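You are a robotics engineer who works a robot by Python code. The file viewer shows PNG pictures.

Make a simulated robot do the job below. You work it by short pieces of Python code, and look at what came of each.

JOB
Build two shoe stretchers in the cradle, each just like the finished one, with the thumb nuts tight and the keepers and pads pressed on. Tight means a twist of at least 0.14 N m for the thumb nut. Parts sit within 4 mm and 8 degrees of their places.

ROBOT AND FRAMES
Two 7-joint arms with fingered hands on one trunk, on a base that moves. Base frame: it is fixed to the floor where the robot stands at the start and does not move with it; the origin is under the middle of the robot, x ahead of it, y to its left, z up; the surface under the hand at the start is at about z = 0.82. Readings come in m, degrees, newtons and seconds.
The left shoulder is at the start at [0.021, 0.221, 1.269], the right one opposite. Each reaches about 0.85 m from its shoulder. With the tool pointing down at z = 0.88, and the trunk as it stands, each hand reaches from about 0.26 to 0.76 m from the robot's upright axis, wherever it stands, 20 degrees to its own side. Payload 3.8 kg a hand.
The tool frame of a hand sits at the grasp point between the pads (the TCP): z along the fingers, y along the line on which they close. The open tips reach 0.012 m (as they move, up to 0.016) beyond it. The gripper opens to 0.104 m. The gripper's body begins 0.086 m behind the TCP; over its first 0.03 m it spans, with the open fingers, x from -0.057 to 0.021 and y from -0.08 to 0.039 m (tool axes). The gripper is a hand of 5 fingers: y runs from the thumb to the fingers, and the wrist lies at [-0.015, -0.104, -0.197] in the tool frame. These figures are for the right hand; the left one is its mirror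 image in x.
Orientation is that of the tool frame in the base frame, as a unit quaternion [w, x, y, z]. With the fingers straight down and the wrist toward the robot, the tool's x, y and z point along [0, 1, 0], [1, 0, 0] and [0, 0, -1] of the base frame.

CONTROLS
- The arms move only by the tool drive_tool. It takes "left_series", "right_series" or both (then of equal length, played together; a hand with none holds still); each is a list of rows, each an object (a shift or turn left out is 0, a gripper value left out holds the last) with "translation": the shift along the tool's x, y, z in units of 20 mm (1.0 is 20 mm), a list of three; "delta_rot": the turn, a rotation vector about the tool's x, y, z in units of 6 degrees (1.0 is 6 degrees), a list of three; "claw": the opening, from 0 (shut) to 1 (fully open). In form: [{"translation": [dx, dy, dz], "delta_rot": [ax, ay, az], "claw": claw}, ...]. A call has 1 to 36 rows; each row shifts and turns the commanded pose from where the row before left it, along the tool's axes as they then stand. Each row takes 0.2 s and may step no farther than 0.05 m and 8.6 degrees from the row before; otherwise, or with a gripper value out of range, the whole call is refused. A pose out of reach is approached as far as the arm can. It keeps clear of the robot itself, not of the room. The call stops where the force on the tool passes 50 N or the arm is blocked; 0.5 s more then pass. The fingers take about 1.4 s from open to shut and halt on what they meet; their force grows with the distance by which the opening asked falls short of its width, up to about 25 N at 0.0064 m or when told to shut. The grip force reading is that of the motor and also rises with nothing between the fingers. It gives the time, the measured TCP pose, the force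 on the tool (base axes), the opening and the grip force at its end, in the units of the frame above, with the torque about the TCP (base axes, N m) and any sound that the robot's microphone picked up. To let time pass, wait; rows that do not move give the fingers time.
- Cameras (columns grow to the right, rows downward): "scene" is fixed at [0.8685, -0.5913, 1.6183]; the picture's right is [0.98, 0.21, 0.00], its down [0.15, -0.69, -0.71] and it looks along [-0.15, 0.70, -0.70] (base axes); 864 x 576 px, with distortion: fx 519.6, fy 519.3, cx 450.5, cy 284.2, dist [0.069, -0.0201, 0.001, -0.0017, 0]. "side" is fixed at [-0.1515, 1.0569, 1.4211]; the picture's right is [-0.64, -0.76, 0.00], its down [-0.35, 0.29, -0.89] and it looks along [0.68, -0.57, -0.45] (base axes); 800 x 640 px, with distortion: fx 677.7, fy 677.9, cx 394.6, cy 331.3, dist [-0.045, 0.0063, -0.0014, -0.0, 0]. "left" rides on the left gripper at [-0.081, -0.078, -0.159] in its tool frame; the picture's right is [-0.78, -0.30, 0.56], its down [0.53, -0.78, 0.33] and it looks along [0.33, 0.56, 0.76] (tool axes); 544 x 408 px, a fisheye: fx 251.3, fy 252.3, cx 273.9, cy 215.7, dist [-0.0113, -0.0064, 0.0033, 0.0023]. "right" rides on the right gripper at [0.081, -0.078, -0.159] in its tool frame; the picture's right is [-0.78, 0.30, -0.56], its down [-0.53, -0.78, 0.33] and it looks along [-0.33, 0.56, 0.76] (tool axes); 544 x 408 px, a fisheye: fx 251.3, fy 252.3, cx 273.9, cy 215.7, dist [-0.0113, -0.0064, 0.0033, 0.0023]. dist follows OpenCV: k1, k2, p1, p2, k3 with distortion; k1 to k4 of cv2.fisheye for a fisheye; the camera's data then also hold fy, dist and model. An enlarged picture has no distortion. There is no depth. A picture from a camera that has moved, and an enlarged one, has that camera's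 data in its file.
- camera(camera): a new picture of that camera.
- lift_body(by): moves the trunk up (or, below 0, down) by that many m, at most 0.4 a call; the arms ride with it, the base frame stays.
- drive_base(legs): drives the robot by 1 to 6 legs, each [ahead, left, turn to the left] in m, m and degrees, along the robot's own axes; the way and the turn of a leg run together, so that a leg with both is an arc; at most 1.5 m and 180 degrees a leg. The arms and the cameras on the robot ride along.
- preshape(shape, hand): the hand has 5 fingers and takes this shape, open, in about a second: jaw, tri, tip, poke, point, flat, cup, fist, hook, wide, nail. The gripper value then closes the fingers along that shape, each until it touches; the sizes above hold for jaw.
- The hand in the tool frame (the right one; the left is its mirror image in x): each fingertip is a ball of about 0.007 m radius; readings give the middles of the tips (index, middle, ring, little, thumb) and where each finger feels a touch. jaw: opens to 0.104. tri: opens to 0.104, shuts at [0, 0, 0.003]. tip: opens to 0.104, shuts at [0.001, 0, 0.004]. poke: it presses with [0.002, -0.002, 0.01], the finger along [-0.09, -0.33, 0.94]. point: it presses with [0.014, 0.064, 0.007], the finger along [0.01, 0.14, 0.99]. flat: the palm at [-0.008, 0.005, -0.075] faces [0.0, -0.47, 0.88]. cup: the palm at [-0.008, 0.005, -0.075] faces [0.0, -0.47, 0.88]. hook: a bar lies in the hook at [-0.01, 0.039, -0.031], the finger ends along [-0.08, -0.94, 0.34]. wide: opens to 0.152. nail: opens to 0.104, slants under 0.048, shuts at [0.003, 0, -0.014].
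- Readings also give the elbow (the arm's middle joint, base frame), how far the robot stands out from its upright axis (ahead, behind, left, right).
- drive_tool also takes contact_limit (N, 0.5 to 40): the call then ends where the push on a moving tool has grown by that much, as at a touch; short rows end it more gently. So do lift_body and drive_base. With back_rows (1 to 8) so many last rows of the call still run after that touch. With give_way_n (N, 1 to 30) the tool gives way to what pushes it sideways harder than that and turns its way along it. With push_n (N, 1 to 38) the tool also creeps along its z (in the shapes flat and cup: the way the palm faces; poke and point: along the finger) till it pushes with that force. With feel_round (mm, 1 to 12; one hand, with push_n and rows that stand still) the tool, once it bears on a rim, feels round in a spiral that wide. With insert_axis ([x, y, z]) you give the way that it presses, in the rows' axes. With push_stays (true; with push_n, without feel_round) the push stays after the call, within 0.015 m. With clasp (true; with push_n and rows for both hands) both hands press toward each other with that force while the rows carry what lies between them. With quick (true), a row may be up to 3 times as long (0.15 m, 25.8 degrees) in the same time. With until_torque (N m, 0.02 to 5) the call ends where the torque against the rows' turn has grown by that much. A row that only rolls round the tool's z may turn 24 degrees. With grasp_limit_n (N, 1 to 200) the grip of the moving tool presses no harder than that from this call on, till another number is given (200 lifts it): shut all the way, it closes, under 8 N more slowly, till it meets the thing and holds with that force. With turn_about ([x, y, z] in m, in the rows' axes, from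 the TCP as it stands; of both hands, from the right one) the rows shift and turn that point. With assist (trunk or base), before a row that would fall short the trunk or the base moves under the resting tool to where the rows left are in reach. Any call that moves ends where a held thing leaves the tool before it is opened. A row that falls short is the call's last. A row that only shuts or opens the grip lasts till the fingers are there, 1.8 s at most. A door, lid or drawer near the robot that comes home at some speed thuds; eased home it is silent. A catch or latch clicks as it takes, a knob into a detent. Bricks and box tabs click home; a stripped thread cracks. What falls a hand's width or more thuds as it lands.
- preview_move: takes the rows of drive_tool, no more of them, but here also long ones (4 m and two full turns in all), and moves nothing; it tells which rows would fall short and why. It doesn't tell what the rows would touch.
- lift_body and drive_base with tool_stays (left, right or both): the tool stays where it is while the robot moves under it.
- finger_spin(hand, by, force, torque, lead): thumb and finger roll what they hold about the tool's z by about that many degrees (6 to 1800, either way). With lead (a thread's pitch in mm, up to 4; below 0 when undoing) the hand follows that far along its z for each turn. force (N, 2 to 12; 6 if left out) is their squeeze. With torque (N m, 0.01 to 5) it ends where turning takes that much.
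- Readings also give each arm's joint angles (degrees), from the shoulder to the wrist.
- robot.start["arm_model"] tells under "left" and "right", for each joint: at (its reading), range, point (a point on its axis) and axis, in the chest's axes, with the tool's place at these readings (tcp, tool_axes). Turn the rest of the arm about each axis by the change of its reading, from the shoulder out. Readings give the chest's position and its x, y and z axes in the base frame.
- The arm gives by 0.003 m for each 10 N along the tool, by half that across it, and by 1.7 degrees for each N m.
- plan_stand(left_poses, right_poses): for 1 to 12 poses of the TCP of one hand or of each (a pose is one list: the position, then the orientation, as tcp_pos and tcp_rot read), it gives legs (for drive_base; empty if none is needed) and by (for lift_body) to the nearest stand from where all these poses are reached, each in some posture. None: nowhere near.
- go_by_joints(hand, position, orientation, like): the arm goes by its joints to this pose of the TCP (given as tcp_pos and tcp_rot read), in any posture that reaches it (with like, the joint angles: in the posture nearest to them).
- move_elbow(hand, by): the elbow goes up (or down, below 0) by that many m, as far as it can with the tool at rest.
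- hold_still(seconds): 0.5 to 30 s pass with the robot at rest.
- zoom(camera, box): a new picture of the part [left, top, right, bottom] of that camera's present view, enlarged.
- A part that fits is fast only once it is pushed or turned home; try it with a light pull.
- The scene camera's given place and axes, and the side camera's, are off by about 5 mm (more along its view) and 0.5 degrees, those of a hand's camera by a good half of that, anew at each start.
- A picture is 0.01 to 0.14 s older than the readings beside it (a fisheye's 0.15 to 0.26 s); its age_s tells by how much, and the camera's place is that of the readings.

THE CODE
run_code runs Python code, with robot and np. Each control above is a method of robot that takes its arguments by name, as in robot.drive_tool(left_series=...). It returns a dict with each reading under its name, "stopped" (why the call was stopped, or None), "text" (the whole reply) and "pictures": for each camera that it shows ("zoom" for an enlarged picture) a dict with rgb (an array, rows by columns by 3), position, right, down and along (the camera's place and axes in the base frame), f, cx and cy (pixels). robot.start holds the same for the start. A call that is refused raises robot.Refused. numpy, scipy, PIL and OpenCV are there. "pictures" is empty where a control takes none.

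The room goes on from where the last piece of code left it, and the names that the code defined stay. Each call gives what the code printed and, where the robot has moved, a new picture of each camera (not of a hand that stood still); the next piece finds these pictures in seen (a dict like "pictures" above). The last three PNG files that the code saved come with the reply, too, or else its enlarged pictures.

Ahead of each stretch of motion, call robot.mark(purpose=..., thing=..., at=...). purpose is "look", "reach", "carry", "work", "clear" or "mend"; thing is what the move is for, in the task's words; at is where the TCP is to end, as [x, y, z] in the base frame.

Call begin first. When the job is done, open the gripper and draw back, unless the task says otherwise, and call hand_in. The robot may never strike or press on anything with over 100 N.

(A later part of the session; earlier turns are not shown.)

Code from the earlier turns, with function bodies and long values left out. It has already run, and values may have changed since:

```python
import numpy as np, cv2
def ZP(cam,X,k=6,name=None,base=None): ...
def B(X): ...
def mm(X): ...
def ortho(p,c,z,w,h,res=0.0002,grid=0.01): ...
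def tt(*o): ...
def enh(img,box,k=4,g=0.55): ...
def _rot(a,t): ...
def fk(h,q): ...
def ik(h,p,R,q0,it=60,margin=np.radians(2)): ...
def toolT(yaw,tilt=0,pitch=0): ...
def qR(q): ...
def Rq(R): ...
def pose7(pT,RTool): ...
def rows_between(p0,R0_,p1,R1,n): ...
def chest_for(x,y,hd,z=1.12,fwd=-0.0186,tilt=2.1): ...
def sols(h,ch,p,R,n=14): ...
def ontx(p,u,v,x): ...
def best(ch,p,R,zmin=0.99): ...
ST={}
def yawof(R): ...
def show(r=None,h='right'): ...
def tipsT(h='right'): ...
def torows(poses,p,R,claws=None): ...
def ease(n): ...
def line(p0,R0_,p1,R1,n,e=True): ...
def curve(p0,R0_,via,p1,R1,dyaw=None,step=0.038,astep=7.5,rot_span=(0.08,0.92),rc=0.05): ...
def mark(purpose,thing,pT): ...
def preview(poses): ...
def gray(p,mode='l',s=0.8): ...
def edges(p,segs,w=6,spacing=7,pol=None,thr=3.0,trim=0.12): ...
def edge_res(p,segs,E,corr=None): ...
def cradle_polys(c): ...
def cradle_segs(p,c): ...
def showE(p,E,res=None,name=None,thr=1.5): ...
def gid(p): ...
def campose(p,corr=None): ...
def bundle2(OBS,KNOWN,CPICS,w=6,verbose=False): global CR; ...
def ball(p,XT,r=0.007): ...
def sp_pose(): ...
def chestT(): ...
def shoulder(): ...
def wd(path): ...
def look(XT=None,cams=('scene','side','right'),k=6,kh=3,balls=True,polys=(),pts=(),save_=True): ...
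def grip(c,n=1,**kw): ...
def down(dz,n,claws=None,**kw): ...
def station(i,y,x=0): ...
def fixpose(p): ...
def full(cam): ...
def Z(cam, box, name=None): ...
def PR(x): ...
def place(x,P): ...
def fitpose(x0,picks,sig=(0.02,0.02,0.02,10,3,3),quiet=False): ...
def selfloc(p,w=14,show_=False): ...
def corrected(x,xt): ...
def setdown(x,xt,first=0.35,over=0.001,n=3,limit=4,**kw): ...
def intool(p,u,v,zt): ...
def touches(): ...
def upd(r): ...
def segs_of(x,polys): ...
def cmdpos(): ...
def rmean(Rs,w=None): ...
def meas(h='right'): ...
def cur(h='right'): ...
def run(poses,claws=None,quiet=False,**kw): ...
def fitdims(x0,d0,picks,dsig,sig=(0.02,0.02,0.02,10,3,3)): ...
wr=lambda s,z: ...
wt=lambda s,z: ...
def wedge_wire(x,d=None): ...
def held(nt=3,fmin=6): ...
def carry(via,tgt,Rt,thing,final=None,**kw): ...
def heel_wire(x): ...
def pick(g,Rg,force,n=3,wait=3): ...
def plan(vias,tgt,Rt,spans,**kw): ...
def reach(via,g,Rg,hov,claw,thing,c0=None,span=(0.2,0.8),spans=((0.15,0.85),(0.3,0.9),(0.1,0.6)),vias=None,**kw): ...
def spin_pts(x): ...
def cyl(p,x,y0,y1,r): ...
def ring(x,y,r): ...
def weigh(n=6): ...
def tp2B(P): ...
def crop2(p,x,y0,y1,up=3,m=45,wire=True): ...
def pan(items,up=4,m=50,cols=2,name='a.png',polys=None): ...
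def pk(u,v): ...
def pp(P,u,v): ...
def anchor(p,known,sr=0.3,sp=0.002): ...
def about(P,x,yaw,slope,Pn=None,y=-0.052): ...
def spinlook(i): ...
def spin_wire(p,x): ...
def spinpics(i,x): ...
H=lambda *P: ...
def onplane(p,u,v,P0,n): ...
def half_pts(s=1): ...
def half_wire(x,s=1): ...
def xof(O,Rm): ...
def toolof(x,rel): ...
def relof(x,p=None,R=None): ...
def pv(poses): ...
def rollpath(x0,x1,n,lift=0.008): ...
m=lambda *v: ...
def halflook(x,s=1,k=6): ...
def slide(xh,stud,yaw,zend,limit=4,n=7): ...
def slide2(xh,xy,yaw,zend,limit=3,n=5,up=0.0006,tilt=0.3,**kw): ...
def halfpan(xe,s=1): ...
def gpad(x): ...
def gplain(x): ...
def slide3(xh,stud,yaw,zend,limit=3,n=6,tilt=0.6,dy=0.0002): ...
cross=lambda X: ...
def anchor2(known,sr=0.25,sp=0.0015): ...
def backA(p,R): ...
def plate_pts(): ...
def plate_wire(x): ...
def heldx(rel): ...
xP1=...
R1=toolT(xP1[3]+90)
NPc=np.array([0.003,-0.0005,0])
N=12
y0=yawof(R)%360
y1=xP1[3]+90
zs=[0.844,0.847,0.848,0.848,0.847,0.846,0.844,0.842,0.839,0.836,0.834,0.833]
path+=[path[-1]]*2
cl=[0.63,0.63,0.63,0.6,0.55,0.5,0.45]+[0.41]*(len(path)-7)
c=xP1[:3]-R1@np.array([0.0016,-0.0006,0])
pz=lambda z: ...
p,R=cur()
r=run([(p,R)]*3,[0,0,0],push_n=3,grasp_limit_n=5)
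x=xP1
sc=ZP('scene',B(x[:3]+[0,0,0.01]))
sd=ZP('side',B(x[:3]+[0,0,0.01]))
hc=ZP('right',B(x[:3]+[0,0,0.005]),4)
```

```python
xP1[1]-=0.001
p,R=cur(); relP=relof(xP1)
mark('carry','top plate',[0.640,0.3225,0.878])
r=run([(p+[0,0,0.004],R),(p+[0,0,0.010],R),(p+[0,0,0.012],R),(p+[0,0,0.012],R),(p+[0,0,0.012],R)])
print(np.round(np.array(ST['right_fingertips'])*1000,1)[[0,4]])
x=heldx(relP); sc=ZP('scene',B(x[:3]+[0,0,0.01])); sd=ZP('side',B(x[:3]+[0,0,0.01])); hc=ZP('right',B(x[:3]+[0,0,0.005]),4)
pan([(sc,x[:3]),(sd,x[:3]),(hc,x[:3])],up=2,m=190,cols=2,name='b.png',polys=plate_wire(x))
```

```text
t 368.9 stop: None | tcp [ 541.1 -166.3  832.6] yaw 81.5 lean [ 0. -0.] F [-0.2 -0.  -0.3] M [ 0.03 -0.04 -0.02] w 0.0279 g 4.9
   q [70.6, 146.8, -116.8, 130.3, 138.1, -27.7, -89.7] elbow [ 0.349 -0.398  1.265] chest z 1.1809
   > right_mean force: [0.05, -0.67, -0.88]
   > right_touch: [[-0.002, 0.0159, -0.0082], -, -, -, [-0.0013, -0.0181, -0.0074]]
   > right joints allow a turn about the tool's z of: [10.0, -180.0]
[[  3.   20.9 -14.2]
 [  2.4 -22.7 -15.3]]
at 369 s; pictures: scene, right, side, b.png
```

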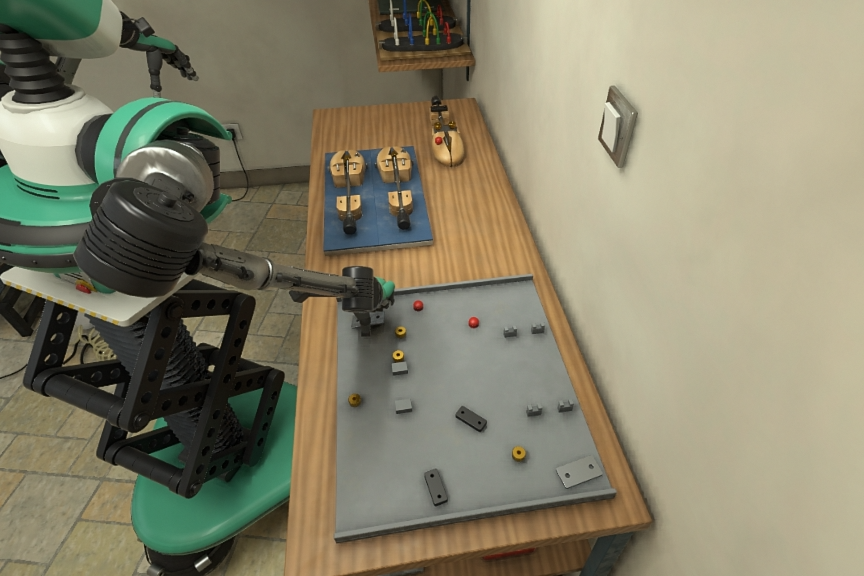

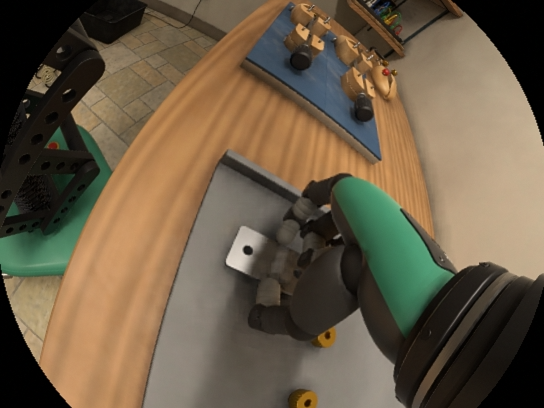

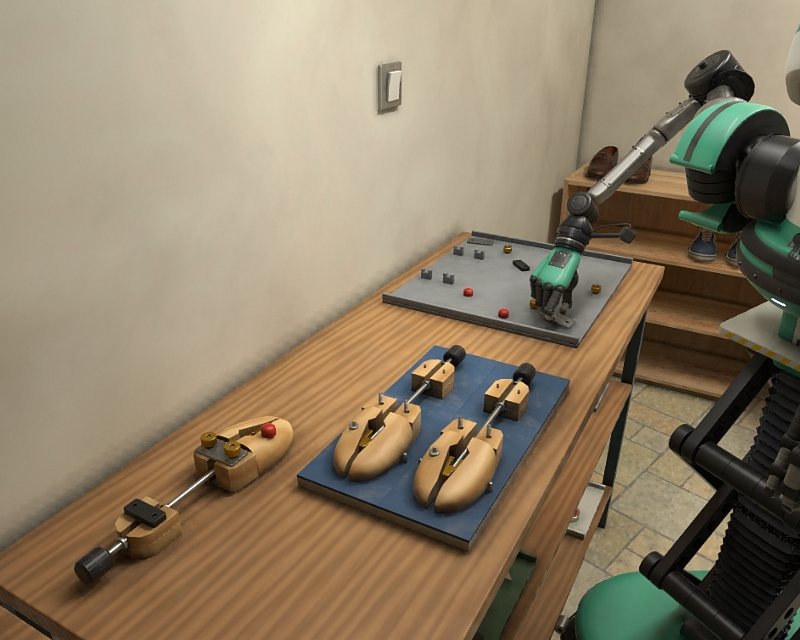

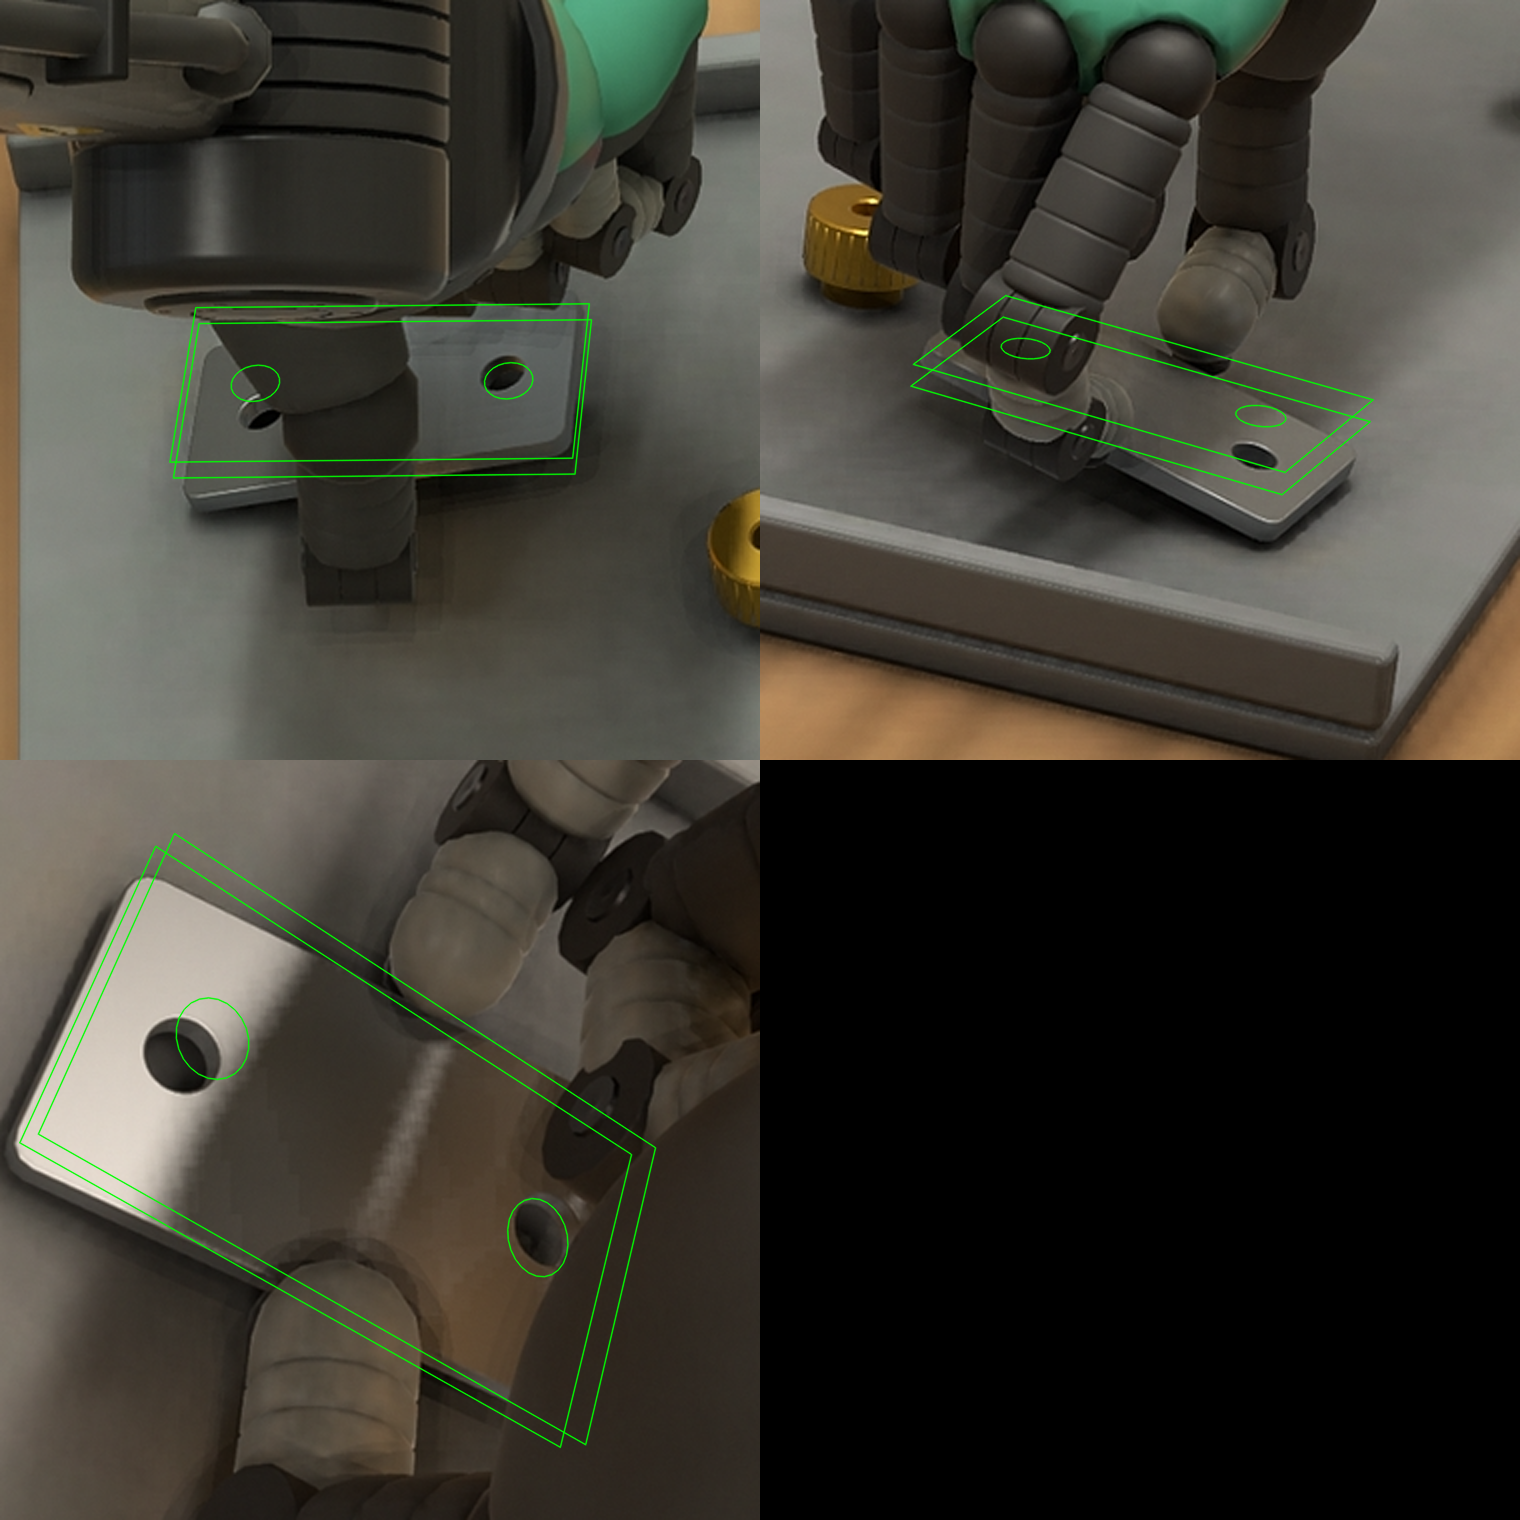

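```python
xs=fitpose(x,[pp([0.021,0,0],502,373),pp([-0.021,0,0],258,413),pp([-0.021,0,0],1253,456),pp([-0.021,0,0],182,1055),pp([0.021,0,0],539,1232)],sig=(0.02,0.02,0.02,10,10,30))
p,R=cur(); print('CG in tool',mm(R.T@(place(xs,[0,0,-0.002])-p)))
tp=tipsT(); print('balls in plate',mm((tp[[0,4]]-xs[:3])@PR(xs)))
hc6=ZP('right',B(p+[0,0,0.01]),6)
pan([(sd,tp[0]),(sd,tp[4]),(hc6,tp[0]),(hc6,tp[4])],up=5,m=70,cols=2,name='a.png')
pan([(sd,tp[0]),(sd,tp[4]),(hc6,tp[0]),(hc6,tp[4])],up=5,m=70,cols=2,name='b.png',polys=plate_wire(xs)+[B(place(xs,[[a,-0.016,0],[a,0.016,0]])) for a in (-0.004,0,0.004)])
```

```text
pose [ 539.7 -166.8  840.6] [ -8.69   0.04 -11.76] res [ 0.4  0.9  1.7 -1.2  0.5 -0.5 -1.8 -0.3  0.8 -0.2]
CG in tool [ 0.9 -0.7 -6. ]
balls in plate [[ -0.5  21.6   6.4]
 [  0.5 -22.    7.4]]
at 369 s; pictures: a.png, b.png
```

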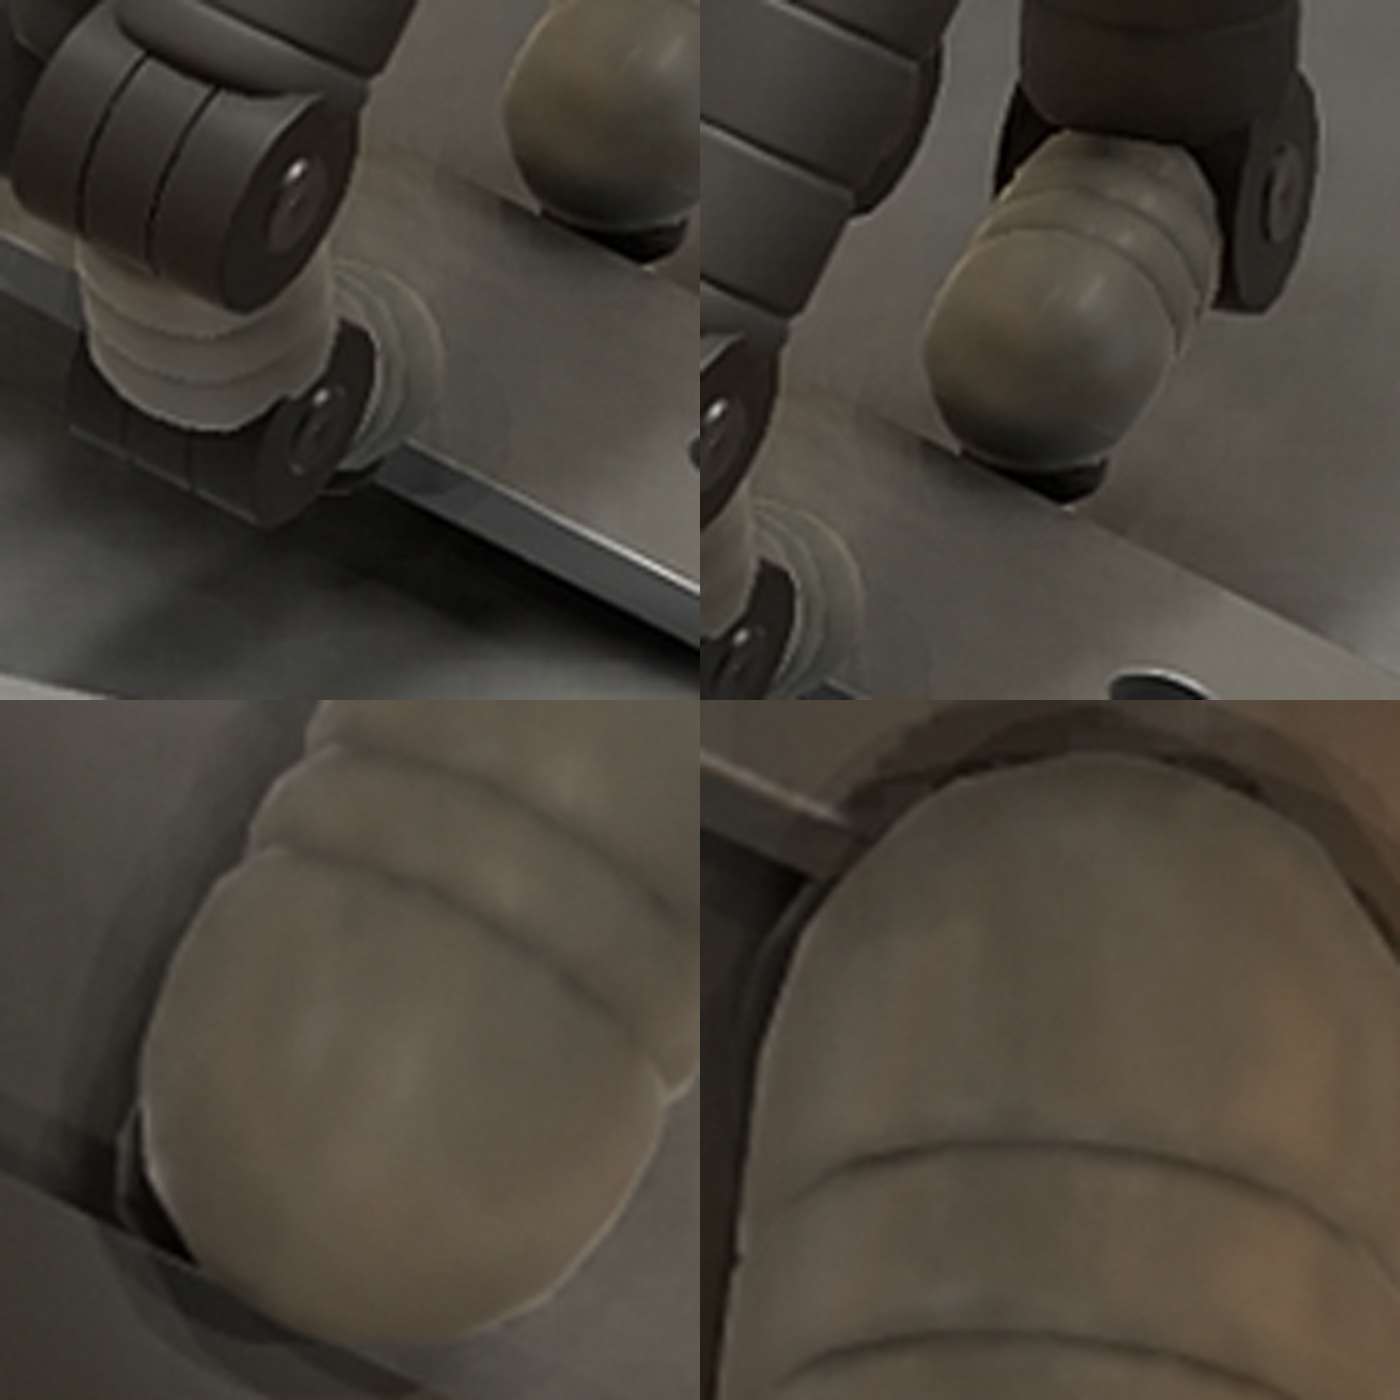

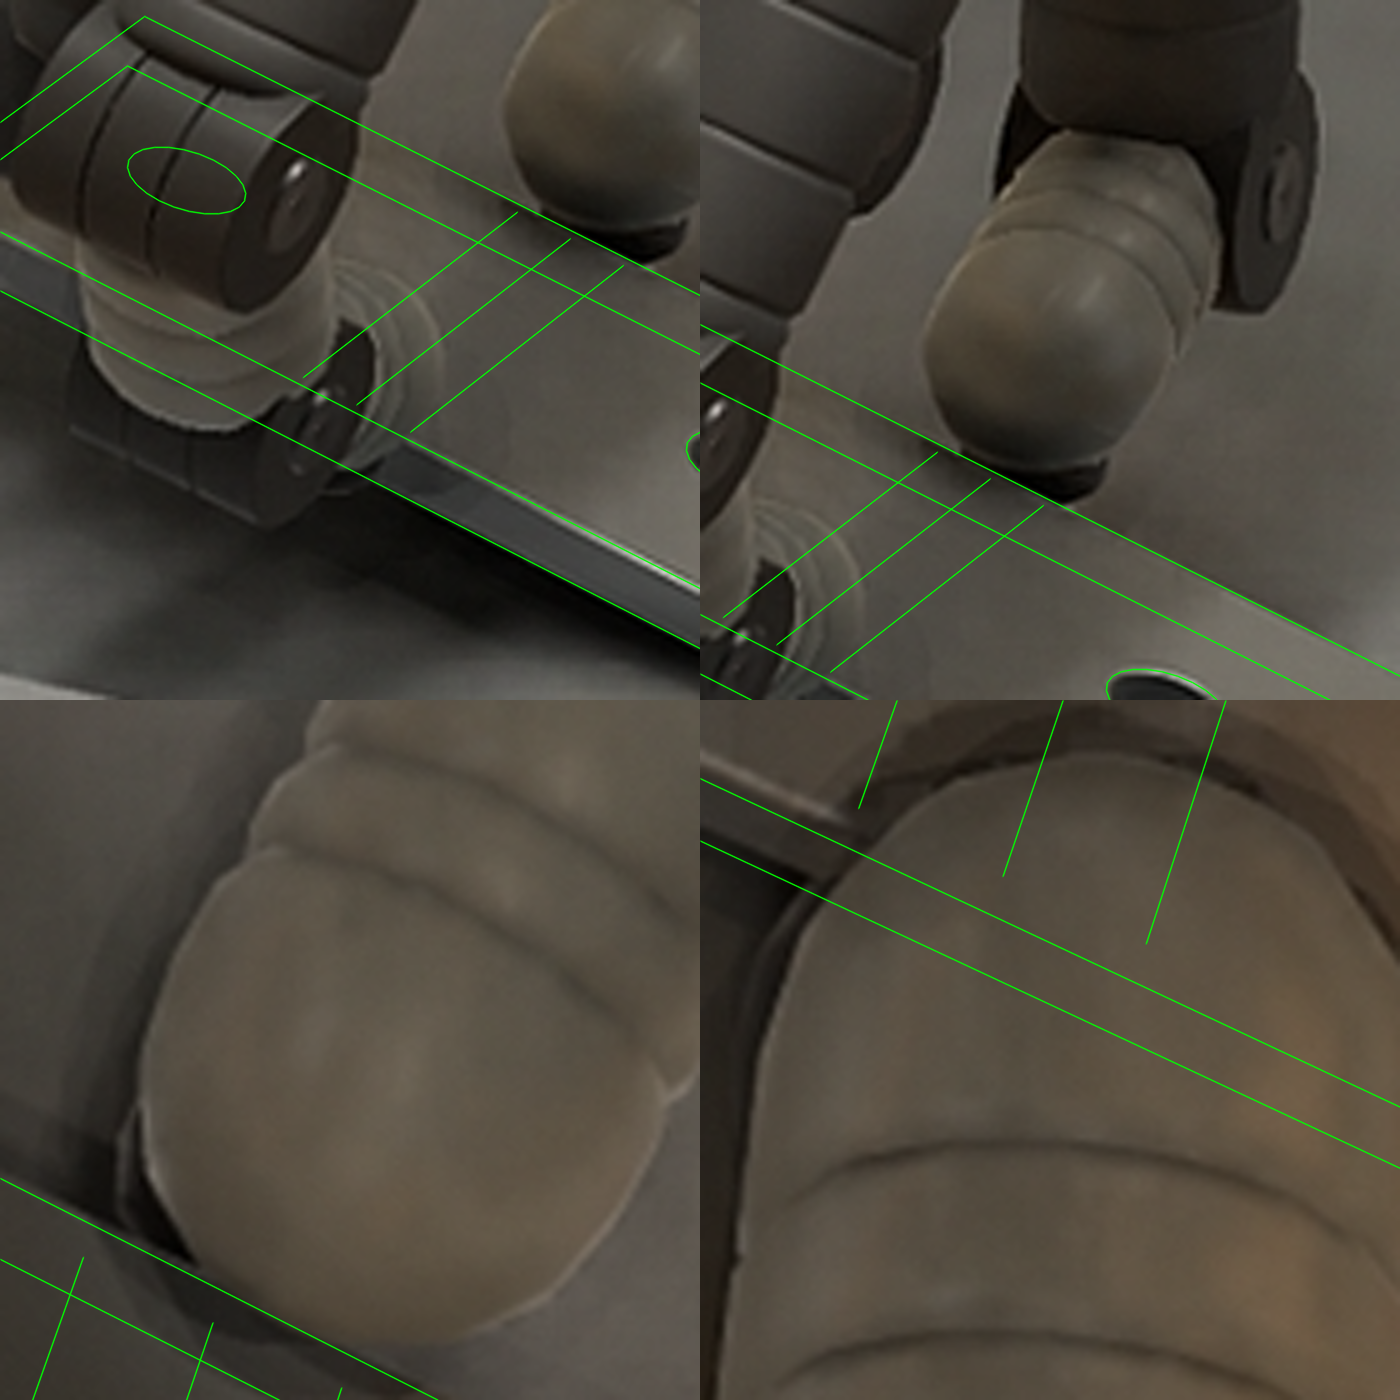

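```python
p,R=cur(); R=R1
mark('mend','top plate',[p[0],p[1],0.821])
pz=lambda z:np.array([p[0],p[1],z])
r=run([(pz(z),R) for z in (0.828,0.8245,0.8225,0.821)],contact_limit=4)
q,R=cur()
r=run([(q,R)]*4,push_n=4)
print(np.round(np.array(ST['right_fingertips'])*1000,1)[[0,4]])
q,R=cur()
r=run([(q,R)]*3,[0,0,0],push_n=4,grasp_limit_n=14)
print(np.round(np.array(ST['right_fingertips'])*1000,1)[[0,4]])
x=xP1; sc=ZP('scene',B(x[:3]+[0,0,0.01])); sd=ZP('side',B(x[:3]+[0,0,0.01])); hc=ZP('right',B(x[:3]+[0,0,0.005]),4)
pan([(sc,x[:3]),(sd,x[:3]),(hc,x[:3])],up=2,m=190,cols=2,name='b.png',polys=plate_wire(x))
tp=tipsT(); pan([(sd,tp[0]),(sd,tp[4])],up=5,m=70,cols=2,name='a.png')
```

```text
t 370.6 stop: stopped in row 4 (right hand): the force on the tool changed by as much as was asked; the commanded pose now lies on the row's line, as far along as the tool got | tcp [ 541.8 -164.7  823.5] yaw 81.5 lean [-0. -0.] F [ 0.3 -0.   1.4] M [ 0.03  0.02 -0.01] w 0.0284 g 5.0
   q [71.7, 145.6, -118.5, 129.3, 137.6, -26.8, -90.2] elbow [ 0.35  -0.399  1.257] chest z 1.1808
   > right_touch: [[-0.0007, 0.0164, -0.0074], -, -, -, [-0.0006, -0.0185, -0.0067]]
   > right joints allow a turn about the tool's z of: [20.0, -180.0]
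   > stopped in row 4 (right hand): the force on the tool changed by as much as was asked; the commanded pose now lies on the row's line, as far along as the tool got
t 371.5 stop: None | tcp [ 541.8 -164.6  823.3] yaw 81.5 lean [ 0. -0.] F [-0.1 -0.5  3.3] M [-0.    0.02  0.04] w 0.0285 g 5.2
   q [71.8, 145.5, -118.6, 129.2, 137.5, -26.8, -90.2] elbow [ 0.353 -0.398  1.258] chest z 1.1809
   > right_mean force: [0.18, -0.39, 2.58]
   > right_touch: [[-0.0011, 0.0156, -0.0077], -, -, -, [-0.0008, -0.018, -0.0067]]
   > right joints allow a turn about the tool's z of: [20.0, -180.0]
[[  2.9  21.  -14.4]
 [  2.4 -22.7 -15.3]]
t 372.4 stop: None | tcp [ 542.1 -164.6  823.3] yaw 81.5 lean [ 0. -0.] F [ 0.7 -0.6  4.4] M [-0.06  0.03 -0.02] w 0.0281 g 13.6
   q [71.7, 145.5, -118.5, 129.2, 137.5, -26.8, -90.1] elbow [ 0.353 -0.398  1.258] chest z 1.1809
   > right_mean force: [0.37, 0.5, 3.9]
   > right_touch: [[-0.0009, 0.0163, -0.0078], -, -, -, [-0.0002, -0.0186, -0.0075]]
   > right joints allow a turn about the tool's z of: [20.0, -180.0]
[[  2.9  21.  -14.4]
 [  2.2 -22.9 -14.8]]
at 372 s; pictures: scene, right, side, b.png, a.png
```

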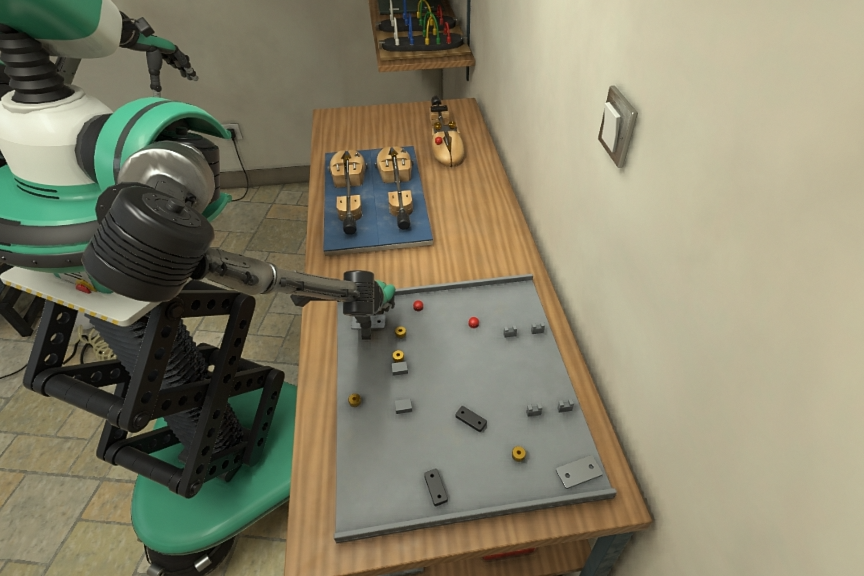

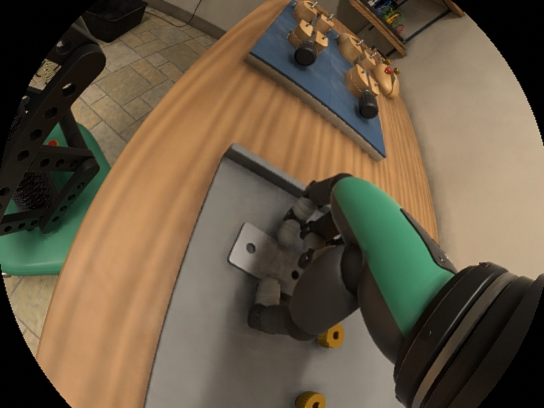

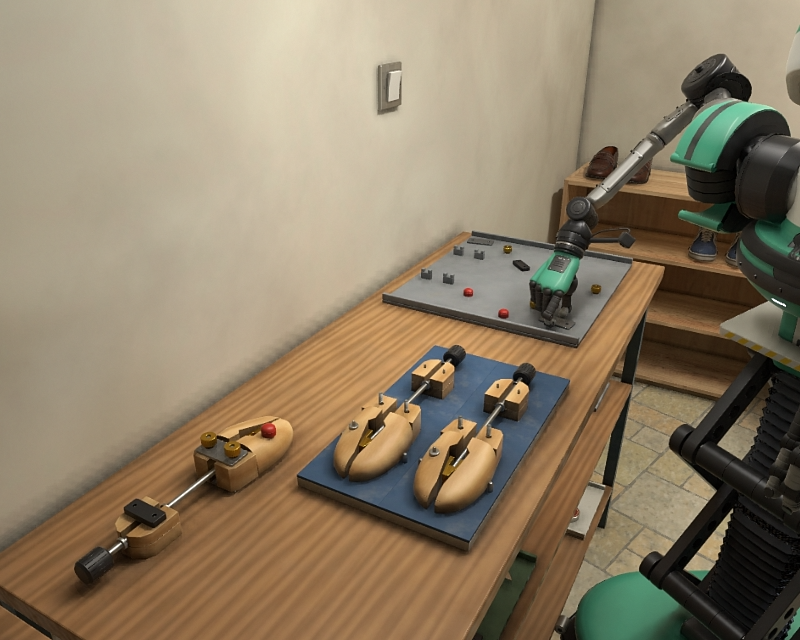

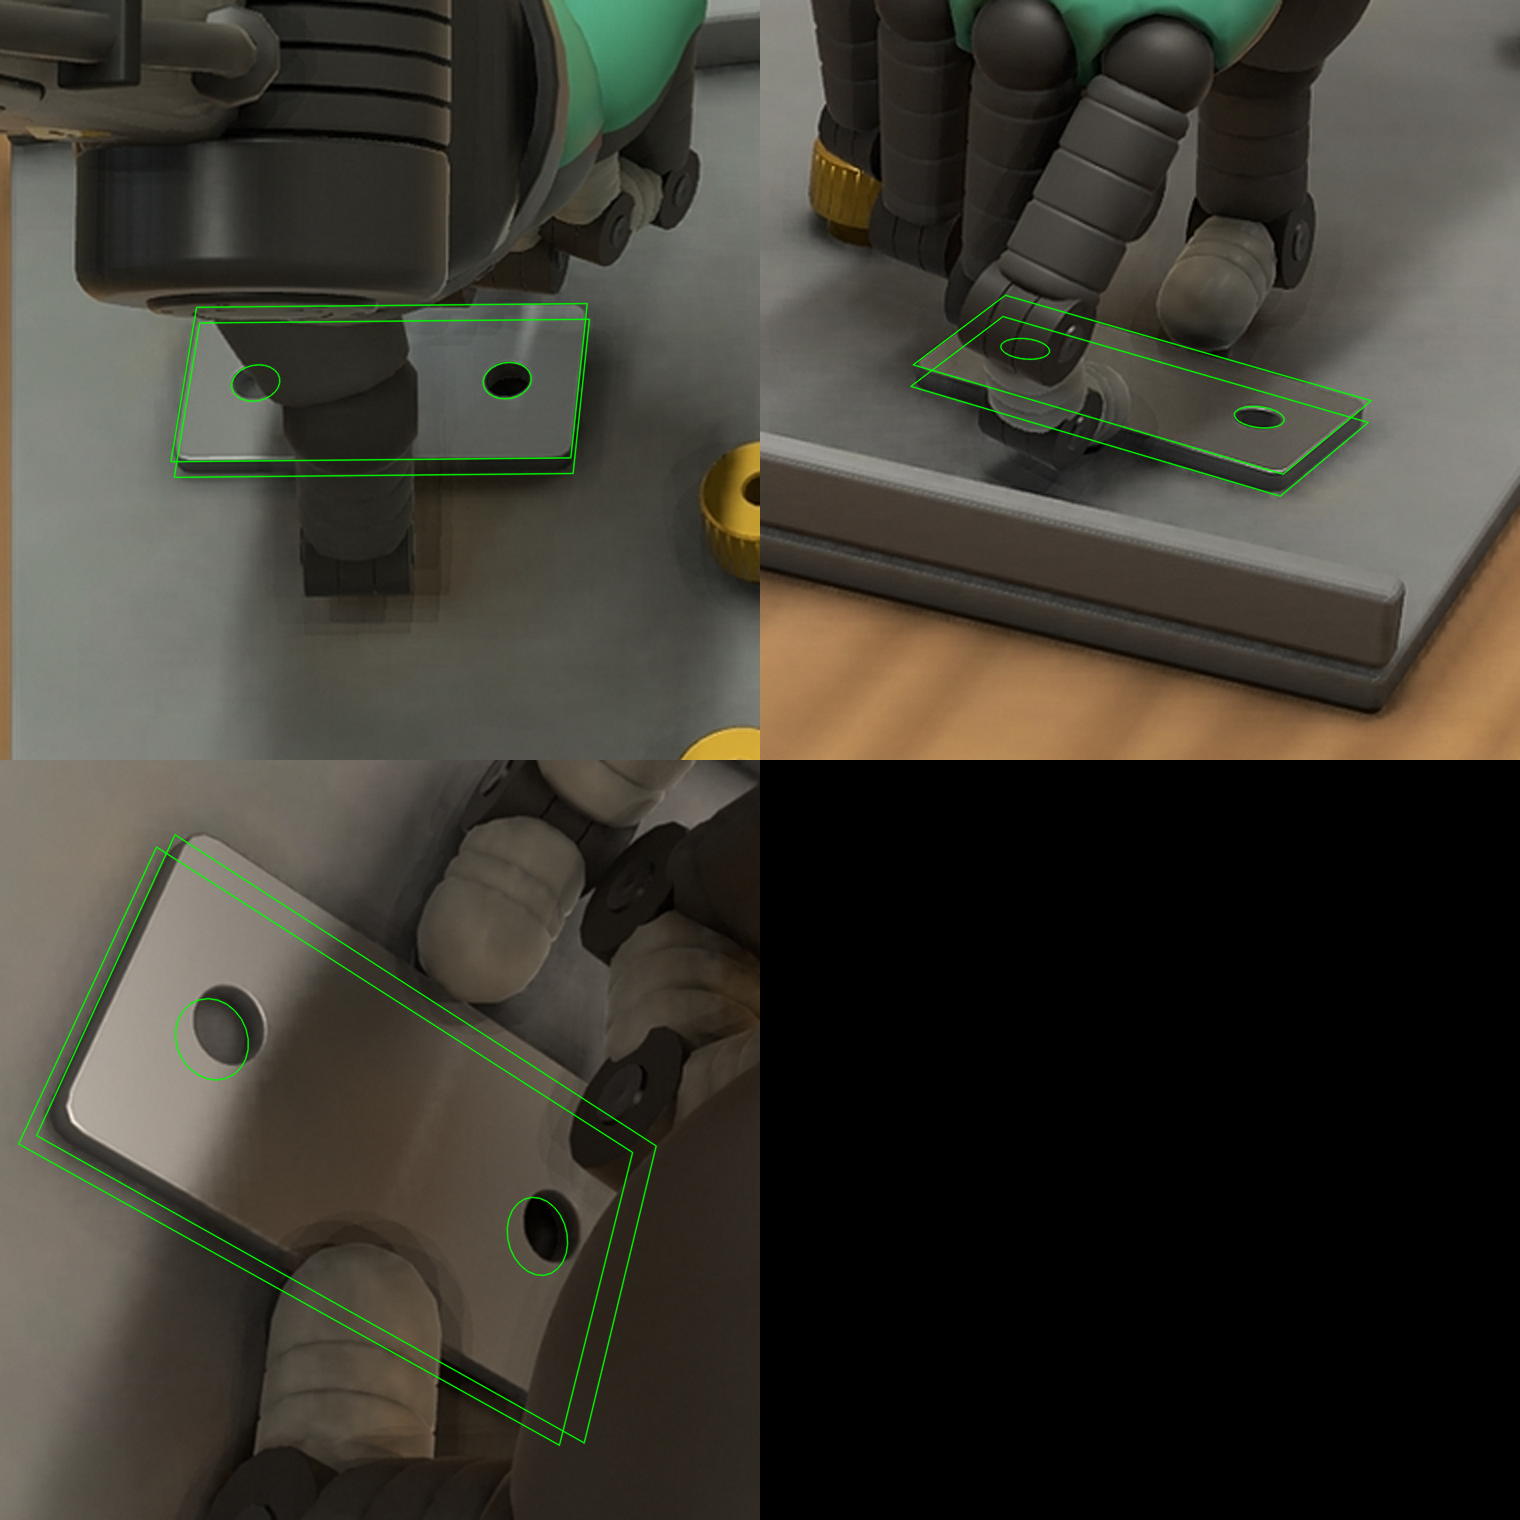

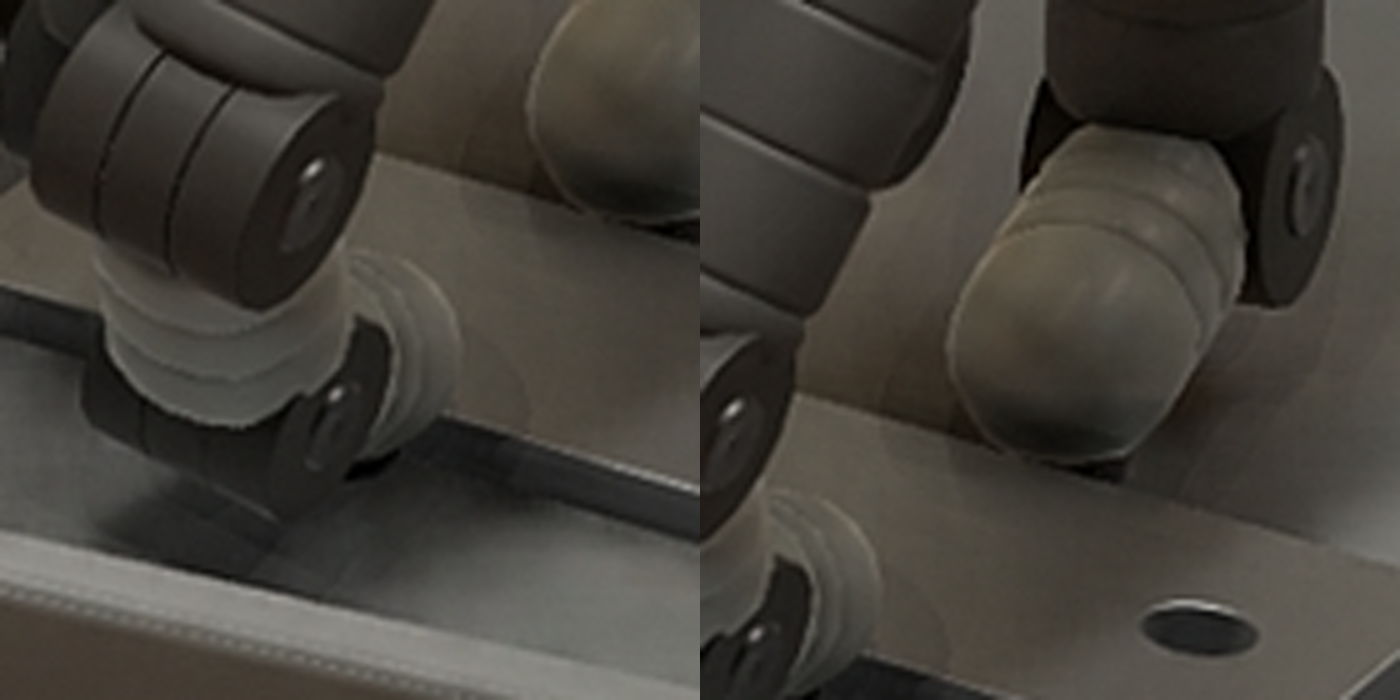

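```python
p,R=cur(); relP=relof(xP1)
mark('carry','top plate',[0.640,0.3225,0.878])
r=run([(p+[0,0,0.004],R),(p+[0,0,0.009],R),(p+[0,0,0.010],R),(p+[0,0,0.010],R),(p+[0,0,0.010],R)])
print(np.round(np.array(ST['right_fingertips'])*1000,1)[[0,4]])
x=heldx(relP); sc=ZP('scene',B(x[:3]+[0,0,0.01])); sd=ZP('side',B(x[:3]+[0,0,0.01])); hc=ZP('right',B(x[:3]+[0,0,0.005]),4)
tp=tipsT(); pan([(sd,tp[0]),(sd,tp[4])],up=5,m=70,cols=2,name='a.png')
pan([(sc,x[:3]),(sd,x[:3]),(hc,x[:3])],up=2,m=190,cols=2,name='b.png',polys=plate_wire(x))
```

```text
t 373.6 stop: None | tcp [ 541.9 -165.2  833. ] yaw 81.5 lean [ 0. -0.] F [ 0.3 -0.2 -1. ] M [0.06 0.01 0.  ] w 0.0278 g 13.7
   q [71.0, 146.9, -117.1, 130.2, 137.6, -27.8, -89.5] elbow [ 0.349 -0.397  1.261] chest z 1.1809
   > right_mean force: [0.31, 0.35, -0.59]
   > right_touch: [[-0.0011, 0.016, -0.0088], -, -, -, [-0.0012, -0.0179, -0.0069]]
   > right joints allow a turn about the tool's z of: [10.0, -180.0]
[[  2.9  21.  -14.4]
 [  2.6 -22.5 -13.8]]
at 374 s; pictures: scene, right, side, a.png, b.png
```

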